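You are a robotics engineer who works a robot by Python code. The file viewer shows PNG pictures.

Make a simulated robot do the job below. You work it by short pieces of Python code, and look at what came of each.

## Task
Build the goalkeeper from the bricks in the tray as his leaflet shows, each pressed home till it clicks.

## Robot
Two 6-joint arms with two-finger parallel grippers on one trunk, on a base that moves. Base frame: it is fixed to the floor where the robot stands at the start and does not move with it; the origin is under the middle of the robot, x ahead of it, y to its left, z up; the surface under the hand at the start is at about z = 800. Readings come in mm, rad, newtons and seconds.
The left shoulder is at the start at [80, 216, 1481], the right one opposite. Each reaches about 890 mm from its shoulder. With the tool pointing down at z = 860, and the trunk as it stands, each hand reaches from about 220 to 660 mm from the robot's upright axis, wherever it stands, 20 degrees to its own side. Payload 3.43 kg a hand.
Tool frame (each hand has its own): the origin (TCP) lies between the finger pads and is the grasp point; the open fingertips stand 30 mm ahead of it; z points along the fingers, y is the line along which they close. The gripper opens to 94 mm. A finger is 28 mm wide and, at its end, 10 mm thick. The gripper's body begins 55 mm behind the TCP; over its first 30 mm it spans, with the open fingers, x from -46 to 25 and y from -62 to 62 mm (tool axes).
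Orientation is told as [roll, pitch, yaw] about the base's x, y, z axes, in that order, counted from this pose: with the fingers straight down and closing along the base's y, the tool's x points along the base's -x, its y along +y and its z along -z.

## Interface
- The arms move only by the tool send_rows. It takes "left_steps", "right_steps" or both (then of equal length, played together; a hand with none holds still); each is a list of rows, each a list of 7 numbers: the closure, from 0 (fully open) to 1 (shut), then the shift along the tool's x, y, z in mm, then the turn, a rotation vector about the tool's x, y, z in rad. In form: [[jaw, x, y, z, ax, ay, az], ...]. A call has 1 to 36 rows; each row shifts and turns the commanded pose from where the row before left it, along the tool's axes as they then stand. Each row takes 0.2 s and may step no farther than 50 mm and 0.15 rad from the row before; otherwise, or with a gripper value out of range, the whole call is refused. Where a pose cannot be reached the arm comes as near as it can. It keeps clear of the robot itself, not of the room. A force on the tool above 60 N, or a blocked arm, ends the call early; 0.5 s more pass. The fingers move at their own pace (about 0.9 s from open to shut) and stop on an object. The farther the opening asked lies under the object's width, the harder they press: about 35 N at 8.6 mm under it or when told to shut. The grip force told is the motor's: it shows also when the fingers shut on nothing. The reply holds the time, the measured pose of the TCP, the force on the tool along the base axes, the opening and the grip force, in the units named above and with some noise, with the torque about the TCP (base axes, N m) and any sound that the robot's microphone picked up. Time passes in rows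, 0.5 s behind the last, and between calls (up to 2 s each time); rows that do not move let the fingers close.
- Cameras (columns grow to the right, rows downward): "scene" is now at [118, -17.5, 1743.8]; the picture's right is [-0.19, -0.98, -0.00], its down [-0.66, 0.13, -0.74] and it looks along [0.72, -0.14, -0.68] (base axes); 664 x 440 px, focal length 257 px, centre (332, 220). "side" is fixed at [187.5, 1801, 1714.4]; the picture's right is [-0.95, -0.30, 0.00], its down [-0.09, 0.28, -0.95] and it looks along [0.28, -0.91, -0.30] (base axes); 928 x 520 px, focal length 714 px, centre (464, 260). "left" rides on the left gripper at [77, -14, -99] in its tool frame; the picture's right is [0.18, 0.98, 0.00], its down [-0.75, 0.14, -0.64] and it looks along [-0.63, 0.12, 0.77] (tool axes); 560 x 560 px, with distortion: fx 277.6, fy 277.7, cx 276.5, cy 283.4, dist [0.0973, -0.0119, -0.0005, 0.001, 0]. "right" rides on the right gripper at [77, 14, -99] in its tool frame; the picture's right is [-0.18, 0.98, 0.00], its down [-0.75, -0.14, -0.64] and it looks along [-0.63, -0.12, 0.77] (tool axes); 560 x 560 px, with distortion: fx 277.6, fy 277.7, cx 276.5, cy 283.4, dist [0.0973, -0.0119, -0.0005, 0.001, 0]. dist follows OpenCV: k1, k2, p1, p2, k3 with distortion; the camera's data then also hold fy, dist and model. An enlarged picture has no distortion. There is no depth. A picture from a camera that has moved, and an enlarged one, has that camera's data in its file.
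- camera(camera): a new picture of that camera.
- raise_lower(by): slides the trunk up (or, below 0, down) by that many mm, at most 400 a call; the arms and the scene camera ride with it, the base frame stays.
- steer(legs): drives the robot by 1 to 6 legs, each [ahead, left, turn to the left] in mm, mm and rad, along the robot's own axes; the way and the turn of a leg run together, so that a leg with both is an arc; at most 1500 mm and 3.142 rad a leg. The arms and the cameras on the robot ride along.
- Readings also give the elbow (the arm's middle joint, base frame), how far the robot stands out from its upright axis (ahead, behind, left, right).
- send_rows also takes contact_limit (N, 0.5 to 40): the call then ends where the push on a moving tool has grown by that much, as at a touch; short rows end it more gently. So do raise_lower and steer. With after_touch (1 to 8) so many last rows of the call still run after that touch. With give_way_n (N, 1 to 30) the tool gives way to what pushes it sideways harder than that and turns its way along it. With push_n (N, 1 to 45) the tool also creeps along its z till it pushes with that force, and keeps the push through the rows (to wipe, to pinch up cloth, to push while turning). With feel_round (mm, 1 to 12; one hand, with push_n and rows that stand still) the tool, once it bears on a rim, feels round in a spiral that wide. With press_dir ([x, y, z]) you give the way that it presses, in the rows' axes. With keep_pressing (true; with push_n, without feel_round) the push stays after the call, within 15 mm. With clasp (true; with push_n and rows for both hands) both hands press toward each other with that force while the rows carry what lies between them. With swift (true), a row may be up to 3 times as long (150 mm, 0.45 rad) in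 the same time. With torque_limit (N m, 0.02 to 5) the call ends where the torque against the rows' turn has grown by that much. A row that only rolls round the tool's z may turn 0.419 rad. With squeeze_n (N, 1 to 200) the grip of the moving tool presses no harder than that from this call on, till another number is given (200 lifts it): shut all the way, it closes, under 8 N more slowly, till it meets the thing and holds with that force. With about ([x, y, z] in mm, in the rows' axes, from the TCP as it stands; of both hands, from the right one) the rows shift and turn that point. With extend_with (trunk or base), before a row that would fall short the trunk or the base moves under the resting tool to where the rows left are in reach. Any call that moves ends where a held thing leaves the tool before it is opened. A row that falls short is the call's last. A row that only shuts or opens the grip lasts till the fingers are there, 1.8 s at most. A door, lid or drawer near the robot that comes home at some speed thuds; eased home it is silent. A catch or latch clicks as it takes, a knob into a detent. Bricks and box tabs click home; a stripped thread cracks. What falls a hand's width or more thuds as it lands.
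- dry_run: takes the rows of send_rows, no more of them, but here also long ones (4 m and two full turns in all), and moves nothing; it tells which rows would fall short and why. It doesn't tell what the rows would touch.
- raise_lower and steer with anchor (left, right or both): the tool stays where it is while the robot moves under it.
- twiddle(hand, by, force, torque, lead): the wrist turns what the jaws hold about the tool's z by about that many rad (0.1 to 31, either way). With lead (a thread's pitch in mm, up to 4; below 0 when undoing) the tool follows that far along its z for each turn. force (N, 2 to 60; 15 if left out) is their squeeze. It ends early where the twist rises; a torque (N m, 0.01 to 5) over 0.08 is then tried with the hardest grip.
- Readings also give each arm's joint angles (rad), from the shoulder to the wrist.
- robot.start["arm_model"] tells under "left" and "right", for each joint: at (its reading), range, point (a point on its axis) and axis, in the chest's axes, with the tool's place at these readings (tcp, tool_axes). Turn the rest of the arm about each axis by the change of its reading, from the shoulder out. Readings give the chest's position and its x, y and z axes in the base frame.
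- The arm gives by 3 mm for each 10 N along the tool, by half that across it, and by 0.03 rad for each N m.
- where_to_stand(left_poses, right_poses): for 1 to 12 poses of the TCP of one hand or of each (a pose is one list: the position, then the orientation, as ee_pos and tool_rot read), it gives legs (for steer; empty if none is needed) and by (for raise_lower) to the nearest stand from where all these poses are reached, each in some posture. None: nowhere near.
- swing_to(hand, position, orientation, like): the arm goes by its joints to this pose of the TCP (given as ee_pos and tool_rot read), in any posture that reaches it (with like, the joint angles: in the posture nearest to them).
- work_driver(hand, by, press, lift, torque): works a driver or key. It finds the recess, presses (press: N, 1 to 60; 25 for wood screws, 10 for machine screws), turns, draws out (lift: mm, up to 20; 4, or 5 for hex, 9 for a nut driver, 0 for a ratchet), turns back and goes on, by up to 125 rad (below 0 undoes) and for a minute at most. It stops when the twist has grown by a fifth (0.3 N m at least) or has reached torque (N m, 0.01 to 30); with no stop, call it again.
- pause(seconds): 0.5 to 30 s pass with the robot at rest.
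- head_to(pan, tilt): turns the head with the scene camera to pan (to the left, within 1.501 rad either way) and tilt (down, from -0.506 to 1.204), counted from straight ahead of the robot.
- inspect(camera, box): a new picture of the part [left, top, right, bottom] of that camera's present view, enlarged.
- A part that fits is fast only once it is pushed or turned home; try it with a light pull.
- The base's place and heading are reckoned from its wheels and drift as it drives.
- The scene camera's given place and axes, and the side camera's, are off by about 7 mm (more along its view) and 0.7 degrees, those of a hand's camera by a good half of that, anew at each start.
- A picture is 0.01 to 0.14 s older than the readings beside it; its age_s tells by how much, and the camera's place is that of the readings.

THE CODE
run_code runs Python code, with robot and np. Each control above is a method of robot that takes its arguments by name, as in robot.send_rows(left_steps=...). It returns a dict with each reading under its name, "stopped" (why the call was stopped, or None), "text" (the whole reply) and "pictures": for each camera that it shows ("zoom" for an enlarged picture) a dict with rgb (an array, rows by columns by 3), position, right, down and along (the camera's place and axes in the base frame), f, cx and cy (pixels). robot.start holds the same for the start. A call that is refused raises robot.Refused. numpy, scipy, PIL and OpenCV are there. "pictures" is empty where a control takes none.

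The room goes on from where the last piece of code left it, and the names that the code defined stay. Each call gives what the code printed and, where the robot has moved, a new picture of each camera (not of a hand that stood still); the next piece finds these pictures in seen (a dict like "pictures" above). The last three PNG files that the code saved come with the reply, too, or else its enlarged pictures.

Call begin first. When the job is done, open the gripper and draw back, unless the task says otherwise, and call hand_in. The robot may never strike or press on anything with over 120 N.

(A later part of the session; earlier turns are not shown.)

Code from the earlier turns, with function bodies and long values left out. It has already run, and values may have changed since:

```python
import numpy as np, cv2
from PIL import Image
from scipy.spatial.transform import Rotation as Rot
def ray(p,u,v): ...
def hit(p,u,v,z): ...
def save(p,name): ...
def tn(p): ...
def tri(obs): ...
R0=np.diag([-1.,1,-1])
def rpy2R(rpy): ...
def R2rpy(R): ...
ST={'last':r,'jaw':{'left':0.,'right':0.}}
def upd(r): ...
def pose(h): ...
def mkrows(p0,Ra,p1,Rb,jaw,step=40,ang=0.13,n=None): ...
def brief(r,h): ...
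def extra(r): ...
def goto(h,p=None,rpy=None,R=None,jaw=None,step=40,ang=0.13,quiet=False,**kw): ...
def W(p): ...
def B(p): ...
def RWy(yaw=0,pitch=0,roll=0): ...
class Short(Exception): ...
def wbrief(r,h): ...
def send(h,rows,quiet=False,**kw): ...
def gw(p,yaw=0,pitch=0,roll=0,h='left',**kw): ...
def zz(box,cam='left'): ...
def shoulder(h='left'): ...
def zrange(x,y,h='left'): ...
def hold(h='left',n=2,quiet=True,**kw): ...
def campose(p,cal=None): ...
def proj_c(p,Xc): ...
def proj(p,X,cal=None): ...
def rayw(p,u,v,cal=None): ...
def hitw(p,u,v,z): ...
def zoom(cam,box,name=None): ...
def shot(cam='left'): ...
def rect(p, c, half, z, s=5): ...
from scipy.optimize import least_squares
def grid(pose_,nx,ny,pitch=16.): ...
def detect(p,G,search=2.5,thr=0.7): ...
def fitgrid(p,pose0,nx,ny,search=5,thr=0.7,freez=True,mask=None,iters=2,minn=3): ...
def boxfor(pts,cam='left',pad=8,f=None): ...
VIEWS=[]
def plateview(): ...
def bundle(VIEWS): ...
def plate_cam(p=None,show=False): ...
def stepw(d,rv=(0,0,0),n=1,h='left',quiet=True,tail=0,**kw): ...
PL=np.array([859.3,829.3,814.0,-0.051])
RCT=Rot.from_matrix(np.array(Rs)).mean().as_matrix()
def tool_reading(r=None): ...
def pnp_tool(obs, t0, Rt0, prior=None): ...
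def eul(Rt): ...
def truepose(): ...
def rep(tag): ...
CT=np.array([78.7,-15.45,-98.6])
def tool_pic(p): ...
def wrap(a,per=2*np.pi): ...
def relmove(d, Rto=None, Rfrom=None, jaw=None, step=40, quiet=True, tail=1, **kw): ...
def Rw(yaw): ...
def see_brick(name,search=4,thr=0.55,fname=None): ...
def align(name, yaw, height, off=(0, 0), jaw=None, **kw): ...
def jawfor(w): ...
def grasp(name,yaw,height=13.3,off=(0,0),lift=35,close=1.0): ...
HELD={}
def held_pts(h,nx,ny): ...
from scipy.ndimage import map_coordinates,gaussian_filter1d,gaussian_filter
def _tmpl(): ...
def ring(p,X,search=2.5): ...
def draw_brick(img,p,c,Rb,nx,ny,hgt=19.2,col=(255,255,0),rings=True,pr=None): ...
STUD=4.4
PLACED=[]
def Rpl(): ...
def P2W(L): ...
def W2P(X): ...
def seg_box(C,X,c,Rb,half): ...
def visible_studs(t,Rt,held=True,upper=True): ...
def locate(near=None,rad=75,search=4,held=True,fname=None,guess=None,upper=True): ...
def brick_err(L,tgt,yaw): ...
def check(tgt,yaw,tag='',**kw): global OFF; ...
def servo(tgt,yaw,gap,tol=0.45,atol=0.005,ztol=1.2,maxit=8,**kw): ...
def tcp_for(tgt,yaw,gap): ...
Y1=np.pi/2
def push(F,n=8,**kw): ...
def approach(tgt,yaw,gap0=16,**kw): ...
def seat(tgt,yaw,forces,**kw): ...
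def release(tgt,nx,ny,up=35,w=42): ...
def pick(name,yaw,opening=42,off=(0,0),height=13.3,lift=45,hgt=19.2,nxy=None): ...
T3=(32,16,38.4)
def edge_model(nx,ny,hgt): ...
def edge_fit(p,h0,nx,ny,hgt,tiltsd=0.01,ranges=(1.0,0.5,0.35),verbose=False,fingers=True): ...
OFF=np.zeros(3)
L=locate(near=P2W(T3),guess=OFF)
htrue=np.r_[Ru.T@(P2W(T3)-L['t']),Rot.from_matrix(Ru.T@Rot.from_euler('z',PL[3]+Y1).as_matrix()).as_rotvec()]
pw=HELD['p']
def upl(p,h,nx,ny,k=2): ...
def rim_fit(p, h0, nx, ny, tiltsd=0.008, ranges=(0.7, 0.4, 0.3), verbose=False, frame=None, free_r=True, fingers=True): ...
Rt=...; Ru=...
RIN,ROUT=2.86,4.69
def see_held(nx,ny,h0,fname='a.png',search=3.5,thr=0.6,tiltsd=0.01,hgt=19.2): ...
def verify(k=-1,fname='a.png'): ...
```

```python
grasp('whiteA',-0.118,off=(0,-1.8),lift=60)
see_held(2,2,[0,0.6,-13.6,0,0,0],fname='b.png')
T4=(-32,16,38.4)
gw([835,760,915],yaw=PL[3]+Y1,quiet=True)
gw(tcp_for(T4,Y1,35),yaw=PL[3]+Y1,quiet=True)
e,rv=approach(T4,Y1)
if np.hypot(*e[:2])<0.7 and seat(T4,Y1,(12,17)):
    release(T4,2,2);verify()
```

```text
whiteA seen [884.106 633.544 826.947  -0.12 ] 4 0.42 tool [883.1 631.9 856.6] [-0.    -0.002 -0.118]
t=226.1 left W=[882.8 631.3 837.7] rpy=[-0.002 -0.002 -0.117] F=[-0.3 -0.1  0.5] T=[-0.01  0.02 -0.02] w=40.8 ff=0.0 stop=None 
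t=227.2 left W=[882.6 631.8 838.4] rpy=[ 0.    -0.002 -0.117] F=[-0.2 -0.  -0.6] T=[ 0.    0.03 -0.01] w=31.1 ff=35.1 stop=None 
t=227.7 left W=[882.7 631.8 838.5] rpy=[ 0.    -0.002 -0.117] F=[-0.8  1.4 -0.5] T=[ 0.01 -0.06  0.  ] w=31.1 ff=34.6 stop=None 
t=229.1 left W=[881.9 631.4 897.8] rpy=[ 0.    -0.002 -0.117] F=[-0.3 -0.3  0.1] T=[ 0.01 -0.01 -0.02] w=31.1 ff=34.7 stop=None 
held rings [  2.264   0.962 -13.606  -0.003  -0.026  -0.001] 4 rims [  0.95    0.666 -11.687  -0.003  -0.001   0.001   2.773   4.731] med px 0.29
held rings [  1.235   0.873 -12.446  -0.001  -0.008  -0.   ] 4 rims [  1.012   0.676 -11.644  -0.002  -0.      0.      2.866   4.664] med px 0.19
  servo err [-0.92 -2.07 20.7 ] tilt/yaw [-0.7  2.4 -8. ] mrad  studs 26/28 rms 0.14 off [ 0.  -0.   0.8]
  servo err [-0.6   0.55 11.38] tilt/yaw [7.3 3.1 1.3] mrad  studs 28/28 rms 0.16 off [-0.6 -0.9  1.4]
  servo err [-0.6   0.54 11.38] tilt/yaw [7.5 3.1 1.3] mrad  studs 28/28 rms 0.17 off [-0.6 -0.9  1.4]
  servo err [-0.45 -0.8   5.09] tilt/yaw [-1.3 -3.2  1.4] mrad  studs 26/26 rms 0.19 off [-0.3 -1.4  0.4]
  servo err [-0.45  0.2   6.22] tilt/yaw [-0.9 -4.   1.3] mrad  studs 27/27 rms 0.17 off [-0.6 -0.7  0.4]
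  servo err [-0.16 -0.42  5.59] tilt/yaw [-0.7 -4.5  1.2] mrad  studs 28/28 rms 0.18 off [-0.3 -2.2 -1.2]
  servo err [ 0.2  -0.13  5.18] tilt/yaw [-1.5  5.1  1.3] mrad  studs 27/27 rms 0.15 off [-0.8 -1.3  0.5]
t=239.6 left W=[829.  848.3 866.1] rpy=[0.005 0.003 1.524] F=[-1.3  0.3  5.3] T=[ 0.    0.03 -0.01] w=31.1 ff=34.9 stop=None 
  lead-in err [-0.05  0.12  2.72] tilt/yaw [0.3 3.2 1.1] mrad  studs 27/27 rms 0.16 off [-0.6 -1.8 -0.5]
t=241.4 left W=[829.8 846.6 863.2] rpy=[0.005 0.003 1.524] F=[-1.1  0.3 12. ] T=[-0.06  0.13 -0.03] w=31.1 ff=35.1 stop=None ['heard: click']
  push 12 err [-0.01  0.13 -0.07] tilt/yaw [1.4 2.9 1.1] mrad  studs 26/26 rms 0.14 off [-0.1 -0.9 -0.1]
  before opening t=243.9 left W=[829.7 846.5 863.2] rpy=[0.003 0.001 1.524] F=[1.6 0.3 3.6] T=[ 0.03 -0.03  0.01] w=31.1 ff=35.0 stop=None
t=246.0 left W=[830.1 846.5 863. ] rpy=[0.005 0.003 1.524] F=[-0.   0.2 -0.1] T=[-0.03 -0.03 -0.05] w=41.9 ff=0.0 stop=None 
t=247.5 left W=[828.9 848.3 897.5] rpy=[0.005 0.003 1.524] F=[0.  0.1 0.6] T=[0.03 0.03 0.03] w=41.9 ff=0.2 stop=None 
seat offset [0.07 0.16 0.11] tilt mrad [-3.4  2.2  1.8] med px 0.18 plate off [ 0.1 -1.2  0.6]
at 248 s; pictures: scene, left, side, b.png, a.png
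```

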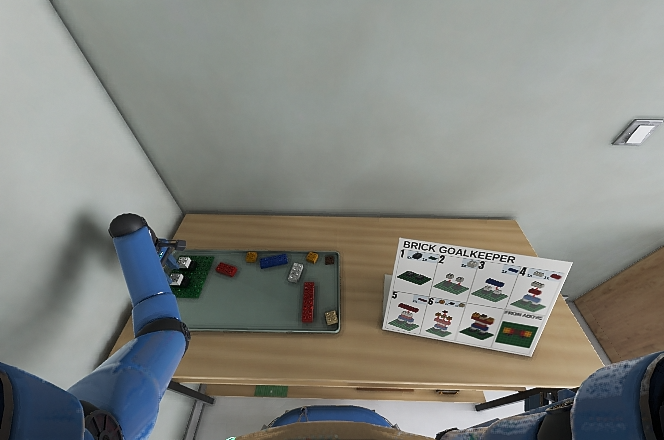

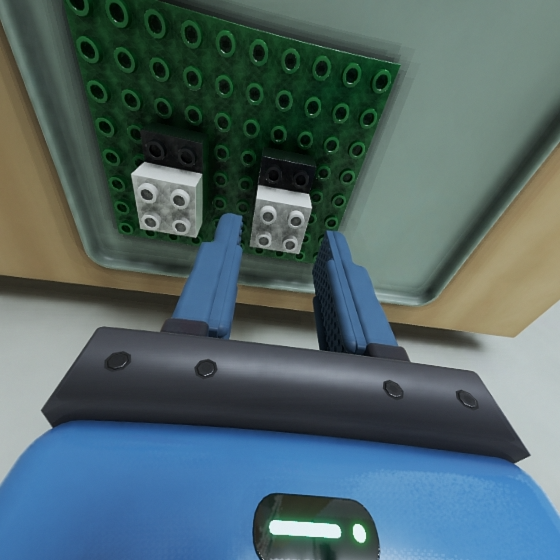

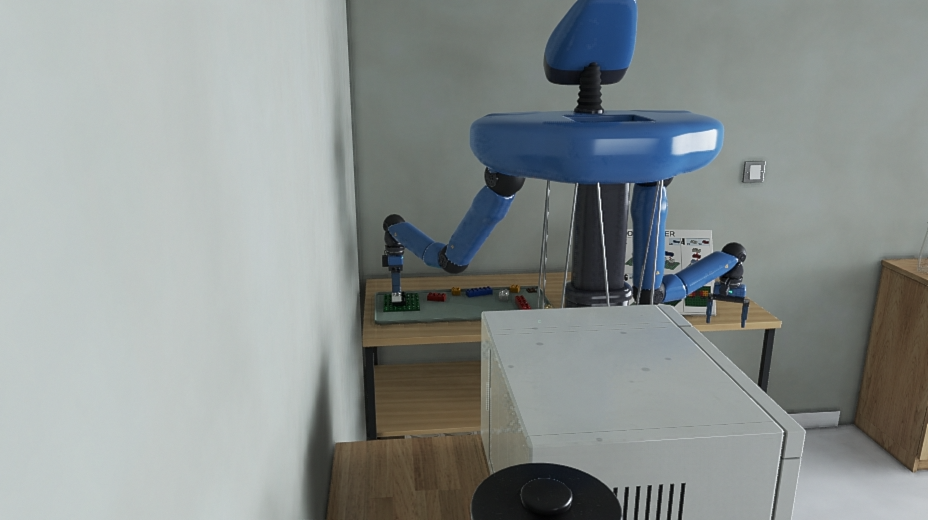

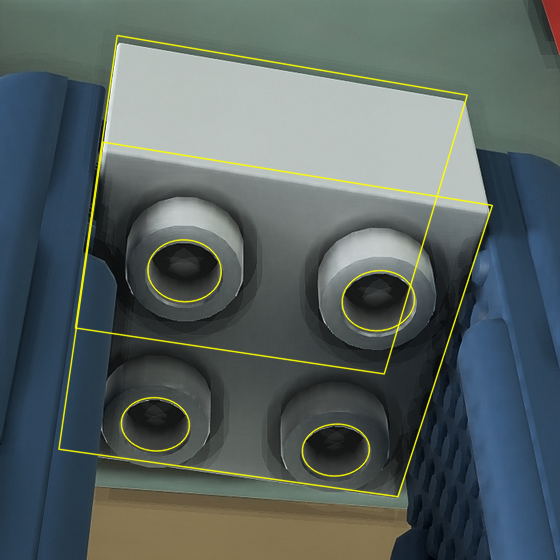

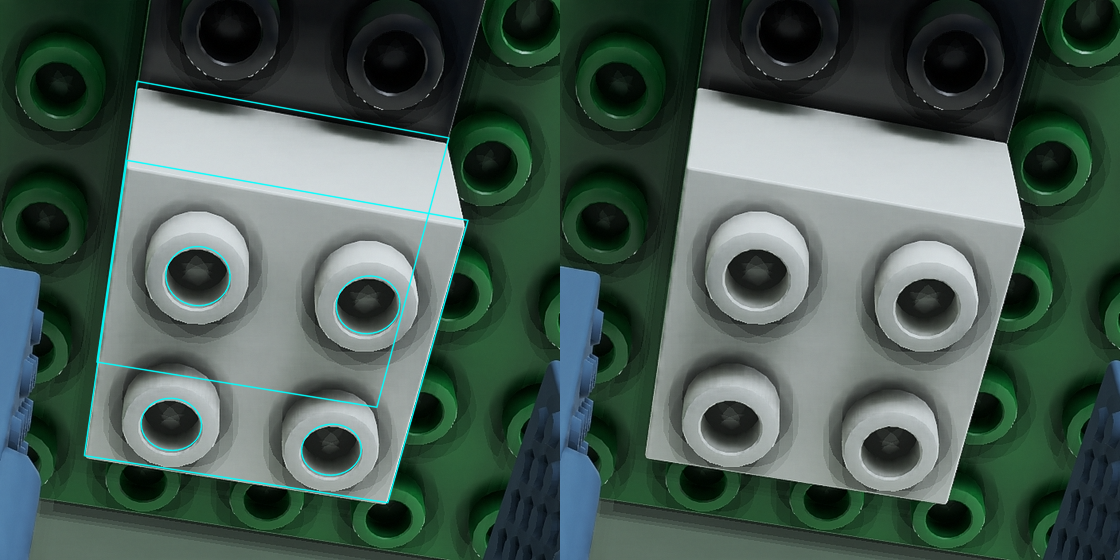

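```python
gw([880,700,910],yaw=0.3,quiet=True)
gw([912,540,885],yaw=-1.344,quiet=True);hold()
pick('blue',-1.344,opening=40,lift=75)
T5=(0,16,57.6)
gw([870,700,935],yaw=-0.3,quiet=True)
gw(tcp_for(T5,0,30),yaw=PL[3],quiet=True)
e,rv=approach(T5,0,fname='a.png')
```

```text
blue seen [912.136 537.576 826.635  -1.345] 12 0.07 tool [909.4 539.8 886.8] [ 0.004 -0.009 -1.342]
  move [  2.8  -2.2 -29.9] yaw -1.345
blue seen [912.485 538.781 826.496  -1.344] 12 0.09 tool [913.  538.7 856.9] [-0.002  0.004 -1.341]
t=256.9 left W=[912.1 538.3 840.3] rpy=[-0.004  0.004 -1.351] F=[ 0.6 -0.5 -0.2] T=[ 0.02  0.01 -0.01] w=40.0 ff=0.0 stop=None 
t=257.7 left W=[913.2 538.1 841.7] rpy=[-0.004  0.004 -1.351] F=[-0.   0.2  1.1] T=[-0.07  0.03  0.  ] w=30.3 ff=34.7 stop=None 
t=258.2 left W=[913.1 538.1 841.7] rpy=[-0.004  0.004 -1.351] F=[-0.2  0.4  1. ] T=[-0.08 -0.03 -0.02] w=30.3 ff=34.7 stop=None 
t=260.1 left W=[913.4 539.3 914.9] rpy=[-0.004  0.004 -1.351] F=[-0.2 -0.7 -0.5] T=[-0.   -0.01 -0.01] w=30.3 ff=34.7 stop=None 
held rings [  0.342   0.527 -14.548   0.003  -0.007   0.001] 12 rims [  0.306   0.503 -14.54    0.005  -0.007   0.001   2.797   4.741] med px 0.21
held rings [  0.307   0.516 -14.567   0.001  -0.005   0.   ] 12 rims [  0.283   0.559 -14.535   0.003  -0.007   0.001   2.83    4.725] med px 0.2
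  servo err [-2.68 -0.67 21.01] tilt/yaw [ 2.4 -5.   0.1] mrad  studs 22/22 rms 0.11 off [-2.2  0.2  1. ]
  servo err [ 0.72  0.3  12.14] tilt/yaw [3.3 2.7 0.1] mrad  studs 23/23 rms 0.12 off [-1.6 -1.1 -0.4]
  servo err [ 0.73  0.3  12.13] tilt/yaw [3.2 3.  0.1] mrad  studs 23/23 rms 0.12 off [-1.6 -1.1 -0.4]
  servo err [0.19 0.34 4.96] tilt/yaw [1.8 3.9 0.1] mrad  studs 25/25 rms 0.14 off [-2.5 -0.3  0.2]
  servo err [-0.54  0.24  5.77] tilt/yaw [ 2.3  3.2 -0.1] mrad  studs 24/24 rms 0.13 off [-3.   0.4  0.5]
  servo err [-0.15 -0.64  6.04] tilt/yaw [ 1.7  3.9 -0.1] mrad  studs 24/24 rms 0.13 off [-1.5 -0.  -0.4]
  servo err [0.01 0.52 6.7 ] tilt/yaw [3.  3.1 0.1] mrad  studs 23/23 rms 0.12 off [-2.4 -0.5  0.5]
  servo err [0.41 0.02 5.72] tilt/yaw [ 2.4  3.6 -0. ] mrad  studs 23/23 rms 0.12 off [-2.6 -0.   0.1]
  servo err [0.46 0.14 5.89] tilt/yaw [3.2 3.1 0. ] mrad  studs 23/23 rms 0.12 off [-2.7 -0.1  0.2]
  servo err [-0.35 -0.89  6.43] tilt/yaw [ 1.9  3.9 -0.1] mrad  studs 24/24 rms 0.13 off [-1.3  0.2  0.4]
  servo err [-0.15  0.28  5.06] tilt/yaw [2.7 3.5 0.1] mrad  studs 22/22 rms 0.12 off [-2.2 -0.4  0.6]
at 272 s; pictures: scene, left, side, b.png, a.png
```

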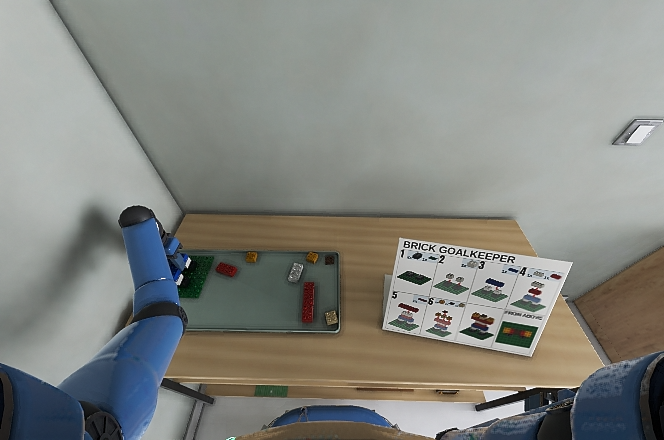

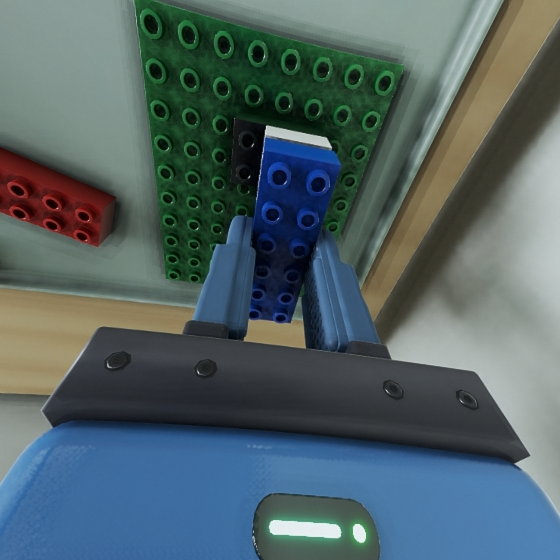

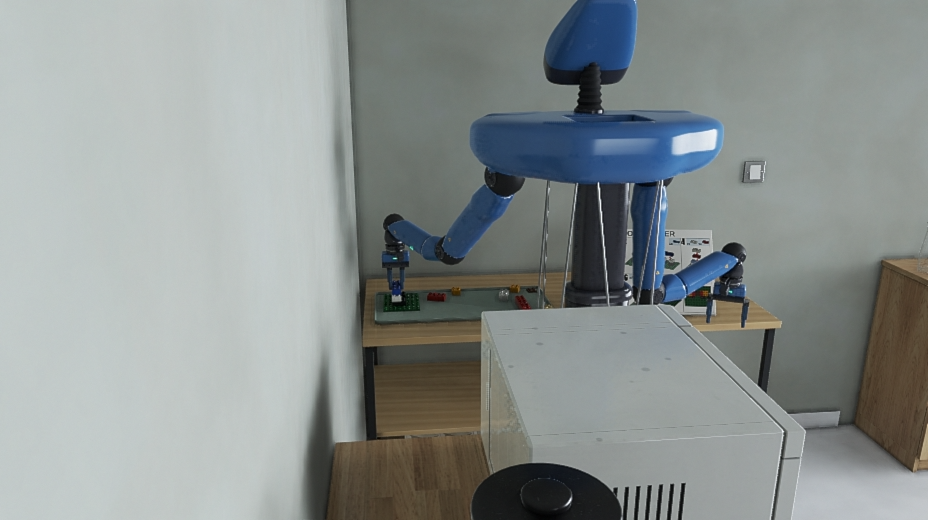

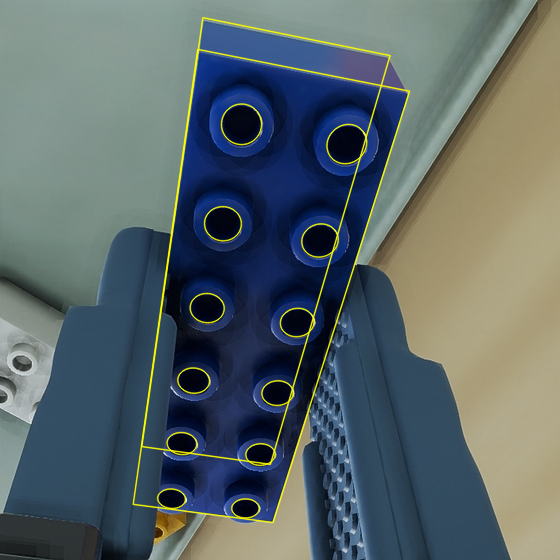

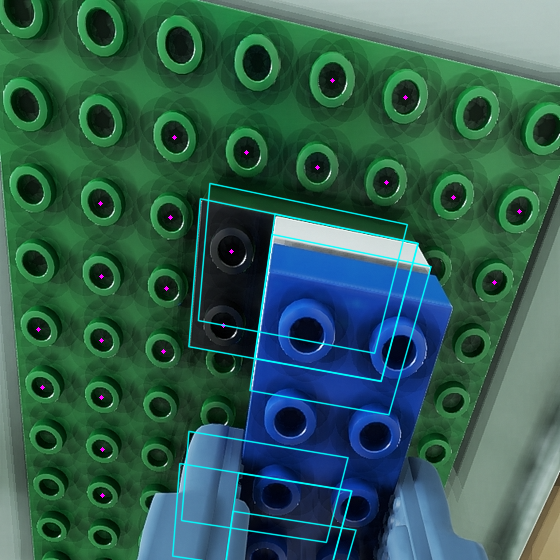

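```python
if seat(T5,0,(20,26,32)):
    release(T5,6,2);verify()
zoom('side',[378,275,422,315],'c.png');
```

```text
t=273.1 left W=[860.8 844.6 888.3] rpy=[-0.001  0.007 -0.049] F=[-1.9 -0.3  6.9] T=[-0.01 -0.02  0.  ] w=30.3 ff=35.2 stop=None 
  lead-in err [-0.04  0.18  3.11] tilt/yaw [ 3.6 -0.2  0.7] mrad  studs 24/24 rms 0.12 off [-1.9  0.2 -0.3]
t=274.9 left W=[861.5 846.  885.4] rpy=[ 0.002  0.001 -0.049] F=[-3.  -0.9 19.1] T=[-0.08  0.07  0.02] w=30.3 ff=35.0 stop=None ['heard: click']
  push 20 err [-0.02  0.19  0.04] tilt/yaw [ 5.2 -3.7  0.7] mrad  studs 24/24 rms 0.13 off [-2.5  0.2  1.4]
  before opening t=278.3 left W=[861.9 846.4 885.4] rpy=[-0.     0.003 -0.049] F=[0.2 0.4 3.3] T=[-0.   -0.15  0.  ] w=30.3 ff=34.9 stop=None
t=279.6 left W=[862.2 845.1 883.5] rpy=[-0.008  0.015 -0.049] F=[0.7 0.3 0.4] T=[-0.01  0.    0.  ] w=42.3 ff=0.0 stop=None 
t=281.1 left W=[863.7 846.1 919. ] rpy=[-0.008  0.015 -0.049] F=[ 0.8 -0.6 -0.8] T=[ 0.03 -0.    0.02] w=42.3 ff=0.0 stop=None 
seat offset [ 0.07  0.33 -0.05] tilt mrad [-4.4  0.2  0.2] med px 0.2 plate off [-1.4 -0.7  0.2]
at 281 s; pictures: scene, left, side, a.png, c.png
```

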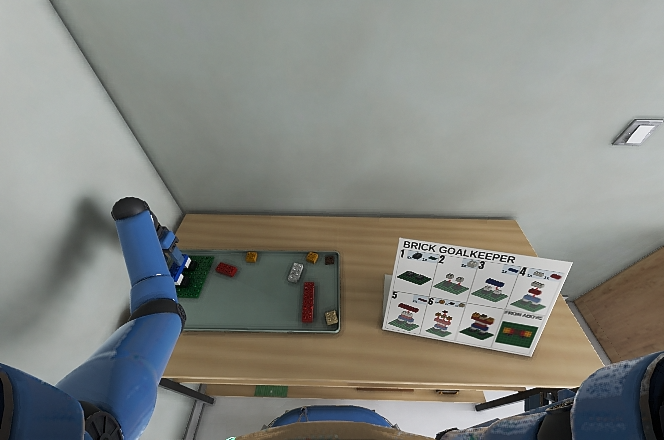

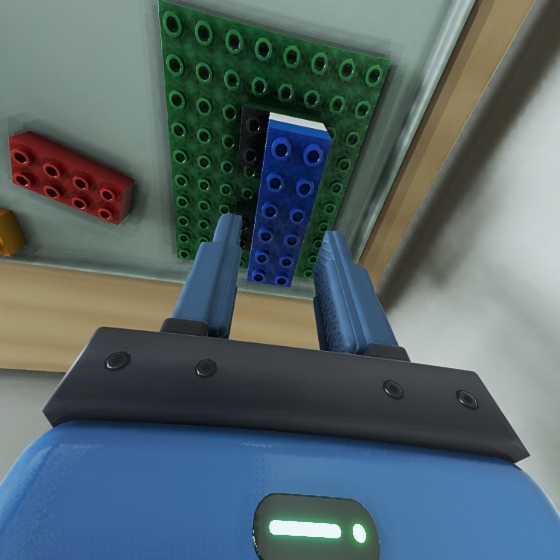

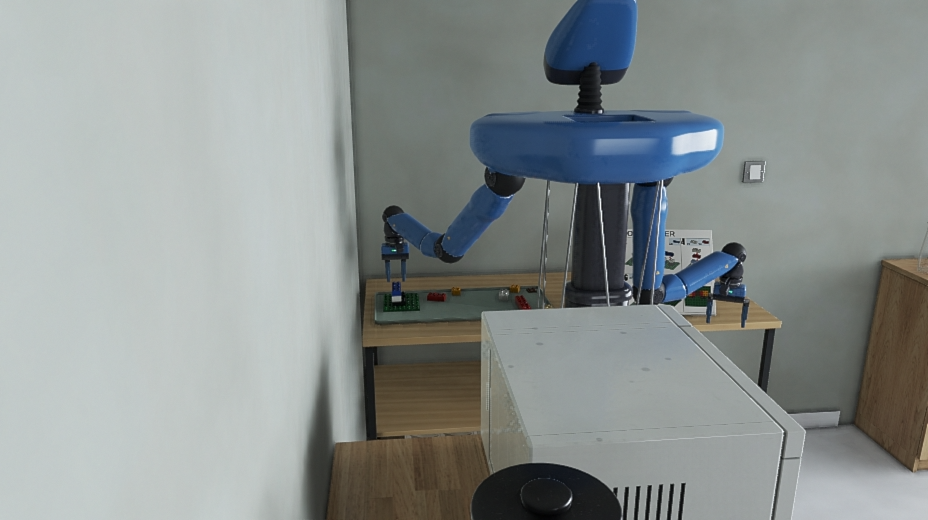

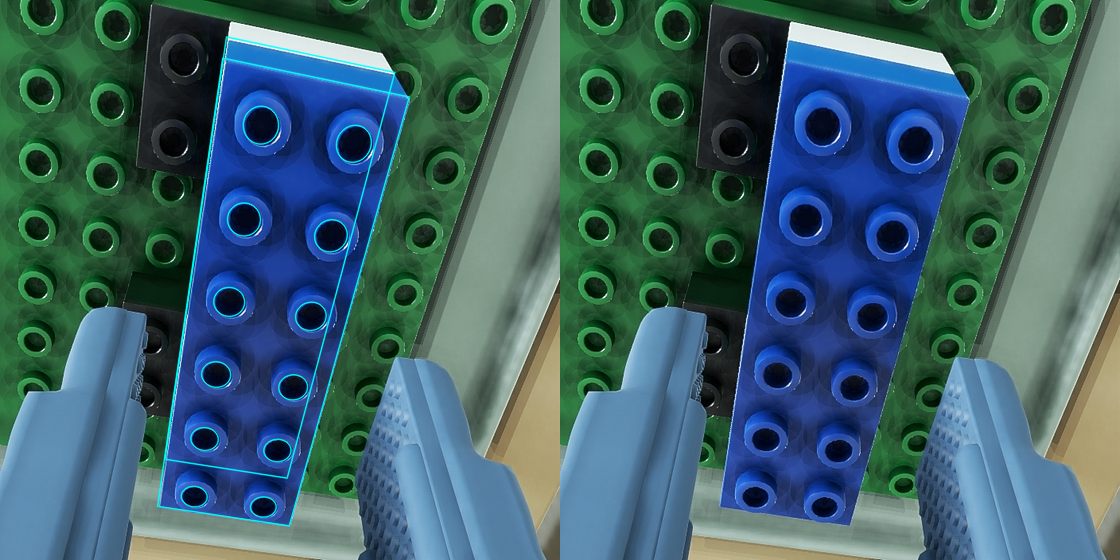

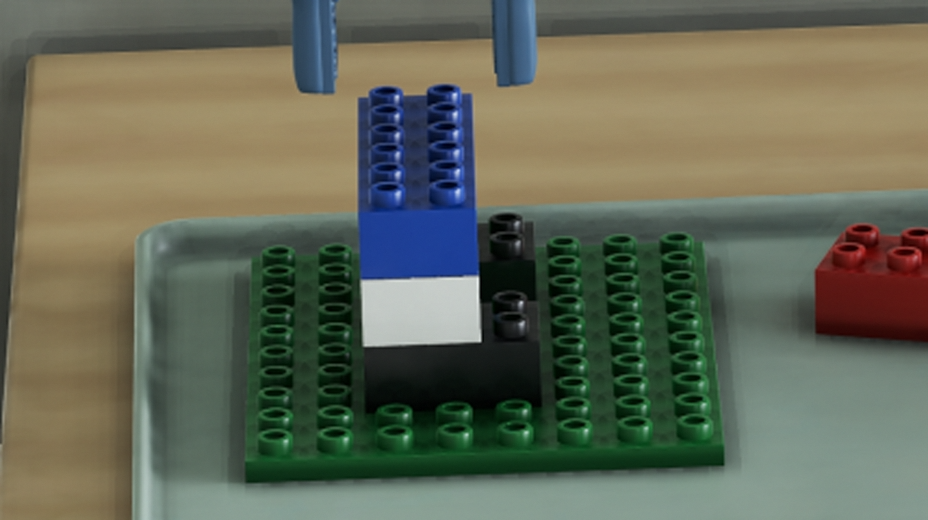

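```python
gw([870,750,925],yaw=0.6,quiet=True)
gw([880,701,885],yaw=1.223,quiet=True);hold()
pick('red4',1.223,opening=42,lift=100)
T6=(0,16,76.8);T6a=(0.05,16.25,76.8)
gw([865,770,950],yaw=0.3,quiet=True)
gw(tcp_for(T6,0,30),yaw=PL[3],quiet=True)
e,rv=approach(T6a,0,rad=110)
if np.hypot(*e[:2])<0.6 and seat(T6a,0,(20,26),rad=110):
    release(T6,4,2);verify()
zoom('side',[376,268,426,315],'c.png');
```

```text
red4 seen [879.38  701.536 826.657   1.225] 8 0.08 tool [881.1 700.3 886.1] [0.003 0.001 1.225]
  move [ -1.8   1.2 -29.2] yaw 1.225
red4 seen [879.064 702.068 827.116   1.227] 8 0.17 tool [878.4 702.  857.6] [-0.003 -0.002  1.226]
t=287.5 left W=[877.3 701.8 841.4] rpy=[-0.003 -0.002  1.226] F=[ 0.4 -0.3 -0.1] T=[ 0.01 -0.    0.01] w=42.3 ff=0.1 stop=None 
t=288.5 left W=[878.3 700.6 840.1] rpy=[-0.003 -0.002  1.226] F=[ 0.5 -0.1  0.5] T=[ 0.02  0.   -0.01] w=30.3 ff=34.9 stop=None 
t=289.0 left W=[878.3 700.6 840.1] rpy=[-0.003 -0.002  1.226] F=[ 0.4 -0.2  0.4] T=[-0.03  0.   -0.01] w=30.3 ff=34.7 stop=None 
t=291.2 left W=[879.  703.3 939.5] rpy=[0.003 0.    1.225] F=[-0.2 -0.9  0.1] T=[ 0.    0.   -0.01] w=30.3 ff=35.7 stop=None 
held rings [  0.279   0.606 -14.012   0.001  -0.006  -0.001] 8 rims [  0.307   0.588 -13.635   0.004  -0.002   0.001   2.903   4.67 ] med px 0.22
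held rings [  0.546   0.572 -14.1    -0.     -0.007  -0.001] 8 rims [  0.276   0.557 -13.642   0.004  -0.001   0.      2.857   4.693] med px 0.22
  servo err [-2.59  0.07 22.11] tilt/yaw [ 8.  -2.  -2.7] mrad  studs 42/42 rms 0.15 off [-2.8 -0.5 -1.2]
  servo err [-0.87 -1.07 11.02] tilt/yaw [-1.5 -0.8 -2.4] mrad  studs 43/43 rms 0.15 off [-3.3 -1.4 -0.4]
  servo err [ 0.14 -1.02 11.82] tilt/yaw [-1.1 -0.9 -2.3] mrad  studs 42/43 rms 0.16 off [-2.9 -0.9 -0.6]
  servo err [-0.79 -0.01 11.72] tilt/yaw [-0.7 -1.6 -2.5] mrad  studs 42/42 rms 0.15 off [-1.5 -1.6  0.8]
  servo err [-0.79 -0.01 11.71] tilt/yaw [-0.8 -1.6 -2.5] mrad  studs 42/42 rms 0.15 off [-1.5 -1.6  0.8]
  servo err [-0.28  0.59  6.11] tilt/yaw [-1.1 -1.  -2.3] mrad  studs 43/43 rms 0.16 off [-3.5 -0.4 -0.2]
  servo err [ 0.13 -0.24  5.69] tilt/yaw [-1.  -1.3 -2.4] mrad  studs 43/43 rms 0.16 off [-1.2 -1.   0.3]
t=300.9 left W=[862.8 846.8 907.1] rpy=[-0.007  0.    -0.053] F=[-1.  -0.2  8. ] T=[-0.    0.02 -0.03] w=30.3 ff=34.9 stop=None 
  lead-in err [-0.14 -0.07  3.36] tilt/yaw [ 0.5 -2.7  0.8] mrad  studs 43/43 rms 0.16 off [-4.1 -0.7 -0.1]
t=302.7 left W=[863.  844.7 904.3] rpy=[-0.005 -0.002 -0.053] F=[-3.3 -1.2 19.1] T=[-0.06  0.14 -0.02] w=30.3 ff=35.2 stop=None ['heard: click']
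  push 20 err [-0.12 -0.07  0.21] tilt/yaw [ 3.3 -4.4  0.8] mrad  studs 43/43 rms 0.15 off [-2.7 -0.5  1.1]
  before opening t=306.1 left W=[863.1 844.7 904.3] rpy=[-0.007 -0.002 -0.053] F=[-0.7  0.5  2.2] T=[ 0.04 -0.06  0.02] w=30.3 ff=35.1 stop=None
t=307.4 left W=[862.7 844.8 901.6] rpy=[-0.007  0.002 -0.053] F=[0.6 0.7 0.1] T=[-0.02 -0.02  0.02] w=42.4 ff=0.0 stop=None 
t=308.9 left W=[863.7 846.1 936.9] rpy=[-0.007  0.002 -0.051] F=[ 0.6 -0.2  0. ] T=[-0.04 -0.01 -0.01] w=42.4 ff=0.0 stop=None 
seat offset [ 0.19  0.34 -0.11] tilt mrad [-1.3 -0.6  0. ] med px 0.22 plate off [-2.8 -0.9  0.4]
at 309 s; pictures: scene, left, side, b.png, a.png, c.png
```

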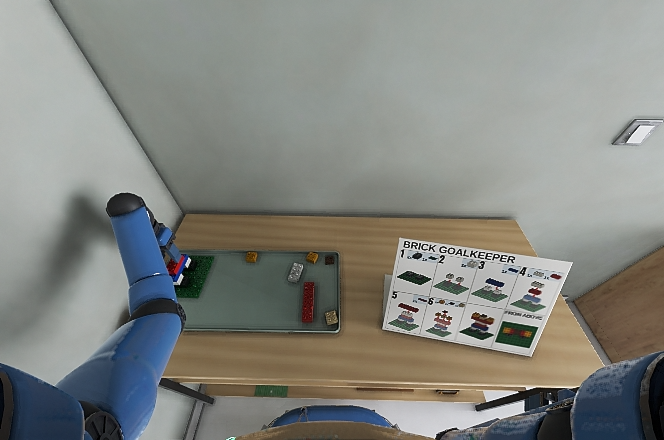

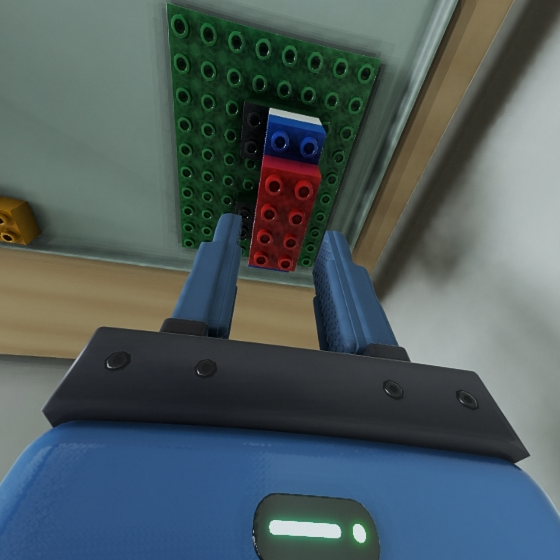

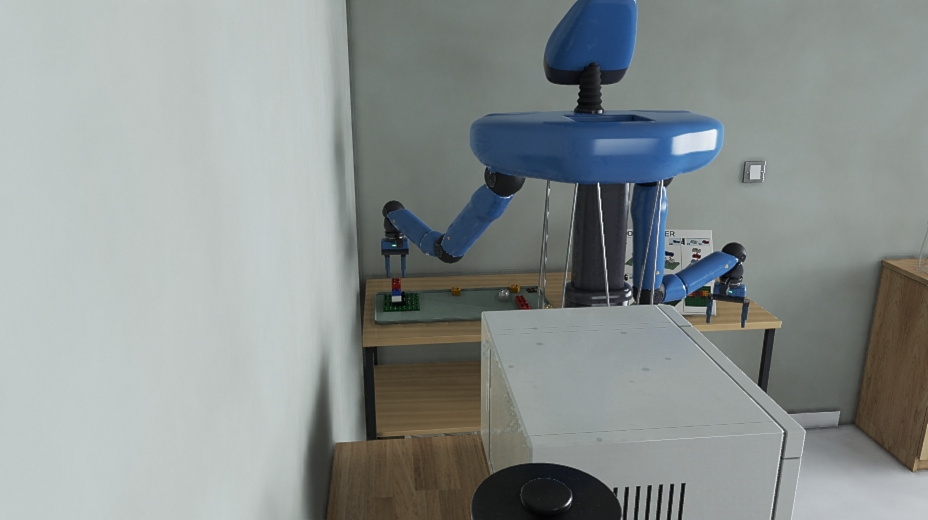

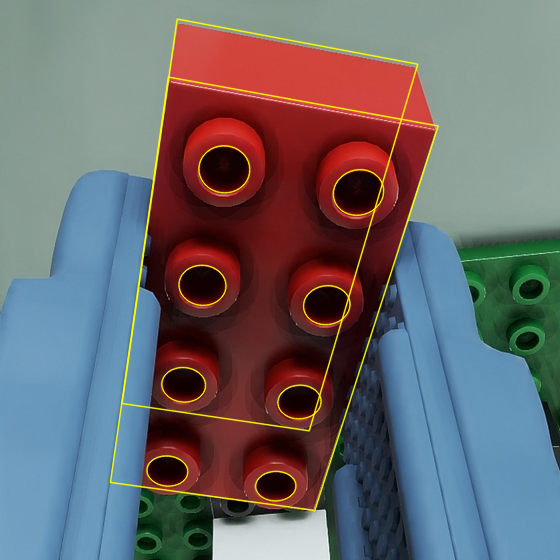

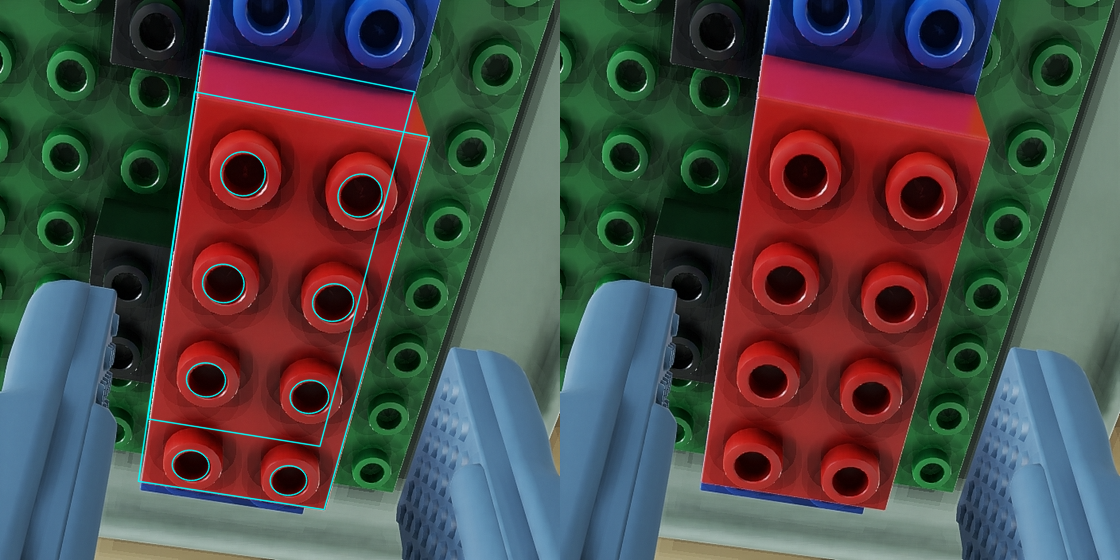

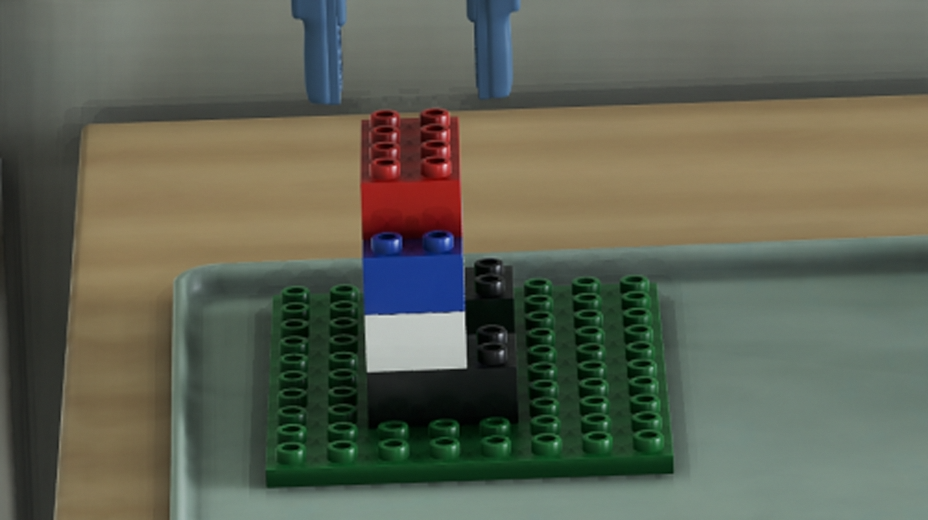

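```python
PL[:2]+=[2.7,0.7];OFF=np.zeros(3)
r=upd(robot.raise_lower(by=40));print(shoulder(),wbrief(r,'left'))
gw([865,700,945],yaw=-0.1,quiet=True)
gw([865,456,888],yaw=-0.257,quiet=True);hold()
pick('white4',-0.257,opening=42,lift=90)
T7=(0,16,96.0);T7a=(0.1,16.25,96.0)
gw([865,720,960],yaw=-0.1,quiet=True)
gw(tcp_for(T7,0,30),yaw=PL[3],quiet=True)
e,rv=approach(T7a,0,rad=110)
if np.hypot(*e[:2])<0.6 and seat(T7a,0,(20,26),rad=110):
    release(T7,4,2);verify()
zoom('side',[374,262,430,315],'c.png');
```

```text
[ 380.737  556.985 1386.831] t=310.0 left W=[864.4 845.9 977.1] rpy=[-0.007  0.002 -0.053] F=[-0.6 -0.4  0.2] T=[-0.03 -0.01 -0.01] w=42.4 ff=0.2 stop=None
white4 seen [864.509 457.257 826.672  -0.256] 8 0.1 tool [867.2 454.3 891.9] [-0.001  0.003 -0.255]
  move [ -2.7   3.  -35. ] yaw -0.256
white4 seen [862.986 456.742 826.813  -0.257] 8 0.25 tool [863.6 457.7 856.7] [ 0.001 -0.004 -0.256]
t=316.7 left W=[863.9 456.1 840.8] rpy=[ 0.002 -0.004 -0.254] F=[ 0.6 -0.5 -0.5] T=[-0.03  0.01  0.04] w=42.4 ff=0.1 stop=None 
t=317.8 left W=[863.6 454.  840.2] rpy=[ 0.     0.004 -0.254] F=[-0.1  0.5  0.7] T=[-0.01 -0.01 -0.02] w=30.4 ff=34.6 stop=None 
t=318.3 left W=[863.6 454.  840.3] rpy=[ 0.     0.004 -0.254] F=[ 0.  -0.9  0.4] T=[ 0.03 -0.03  0.  ] w=30.4 ff=35.2 stop=None 
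t=320.3 left W=[862.9 455.  928.7] rpy=[ 0.     0.002 -0.254] F=[-0.7 -0.6  0.1] T=[ 0.    0.   -0.03] w=30.4 ff=34.7 stop=None 
held rings [  0.612   0.648 -13.741  -0.001  -0.013   0.001] 8 rims [  0.278   0.594 -13.258   0.     -0.005   0.002   2.771   4.738] med px 0.23
held rings [  0.53    0.611 -13.624  -0.003  -0.01    0.   ] 8 rims [  0.353   0.599 -13.301   0.     -0.005   0.002   2.803   4.703] med px 0.21
  servo err [-0.46  0.53 20.83] tilt/yaw [ 5.4 -8.1  2.9] mrad  studs 44/44 rms 0.15 off [-0.1 -0.6 -0.8]
  servo err [-0.01  0.68 12.31] tilt/yaw [-3.3  1.1  2.8] mrad  studs 41/43 rms 0.14 off [ 0.1 -0.6  0.5]
  servo err [-0.01  0.7  12.3 ] tilt/yaw [-3.5  1.1  2.8] mrad  studs 42/43 rms 0.15 off [ 0.1 -0.5  0.5]
  servo err [0.06 0.59 6.95] tilt/yaw [-3.2  0.6  2.8] mrad  studs 42/43 rms 0.15 off [-0.6  0.4  0.6]
  servo err [ 0.19 -0.51  5.68] tilt/yaw [-3.1  0.6  2.9] mrad  studs 42/43 rms 0.15 off [ 0.4  0.5 -0.2]
  servo err [ 0.14 -0.51  5.74] tilt/yaw [-3.1  0.7  2.9] mrad  studs 42/43 rms 0.15 off [ 0.4  0.5 -0.2]
  servo err [-0.79  0.55  6.38] tilt/yaw [-3.3  0.6  2.8] mrad  studs 42/43 rms 0.16 off [-0.7  0.1 -0.4]
  servo err [ 0.52 -0.37  5.54] tilt/yaw [-3.3  0.8  2.9] mrad  studs 42/43 rms 0.15 off [-0.3 -1.   0.6]
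  servo err [ 0.55 -0.31  5.62] tilt/yaw [-3.1  0.7  2.9] mrad  studs 42/43 rms 0.15 off [-0.3 -1.   0.6]
  servo err [-0.38  0.72  6.22] tilt/yaw [-3.5  0.8  2.8] mrad  studs 43/43 rms 0.16 off [-0.7  0.5  0.4]
  servo err [-0.09 -0.36  5.82] tilt/yaw [-3.3  0.7  2.9] mrad  studs 43/43 rms 0.15 off [-0.3 -0.2 -0.7]
t=333.7 left W=[863.2 845.1 925.3] rpy=[-0.004  0.006 -0.051] F=[-0.5  0.6  6.7] T=[-0.    0.02 -0.01] w=30.4 ff=35.5 stop=None 
  lead-in err [-0.1  -0.11  3.3 ] tilt/yaw [-1.5 -0.8  1.6] mrad  studs 43/43 rms 0.16 off [-0.4  0.2 -0.1]
t=335.5 left W=[862.  845.5 923.7] rpy=[-0.002  0.004 -0.051] F=[-2.3  0.3 19.4] T=[0.01 0.09 0.  ] w=30.4 ff=35.2 stop=None 
  push 20 err [-0.08 -0.07  2.54] tilt/yaw [ 1.9 -3.4  1.9] mrad  studs 42/42 rms 0.16 off [ 0.5 -0.2  0.1]
t=337.3 left W=[862.4 846.8 922.1] rpy=[-0.002  0.004 -0.051] F=[-2.3 -1.3 25.3] T=[-0.14  0.23 -0.02] w=30.4 ff=35.1 stop=None ['heard: click']
  push 26 err [-0.07 -0.04 -0.05] tilt/yaw [ 0.4 -2.8  1.9] mrad  studs 43/43 rms 0.15 off [-0.6 -0.6 -0.5]
  before opening t=340.7 left W=[862.5 846.9 922.1] rpy=[-0.004  0.004 -0.051] F=[-2.1 -0.4  4. ] T=[ 0.06 -0.07 -0.04] w=30.4 ff=34.7 stop=None
t=342.0 left W=[864.2 846.  921.1] rpy=[-0.004  0.006 -0.051] F=[0.3 0.3 0.2] T=[ 0.01 -0.01  0.02] w=42.5 ff=0.1 stop=None 
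t=343.5 left W=[863.6 845.9 955.4] rpy=[-0.004  0.006 -0.051] F=[-0.1 -0.1  0.1] T=[ 0.01 -0.   -0.01] w=42.5 ff=0.1 stop=None 
seat offset [ 0.28  0.54 -0.06] tilt mrad [-4.4  2.5  0.6] med px 0.2 plate off [-0.2  0.3  1.4]
at 344 s; pictures: scene, right, left, side, b.png, a.png, c.png
```

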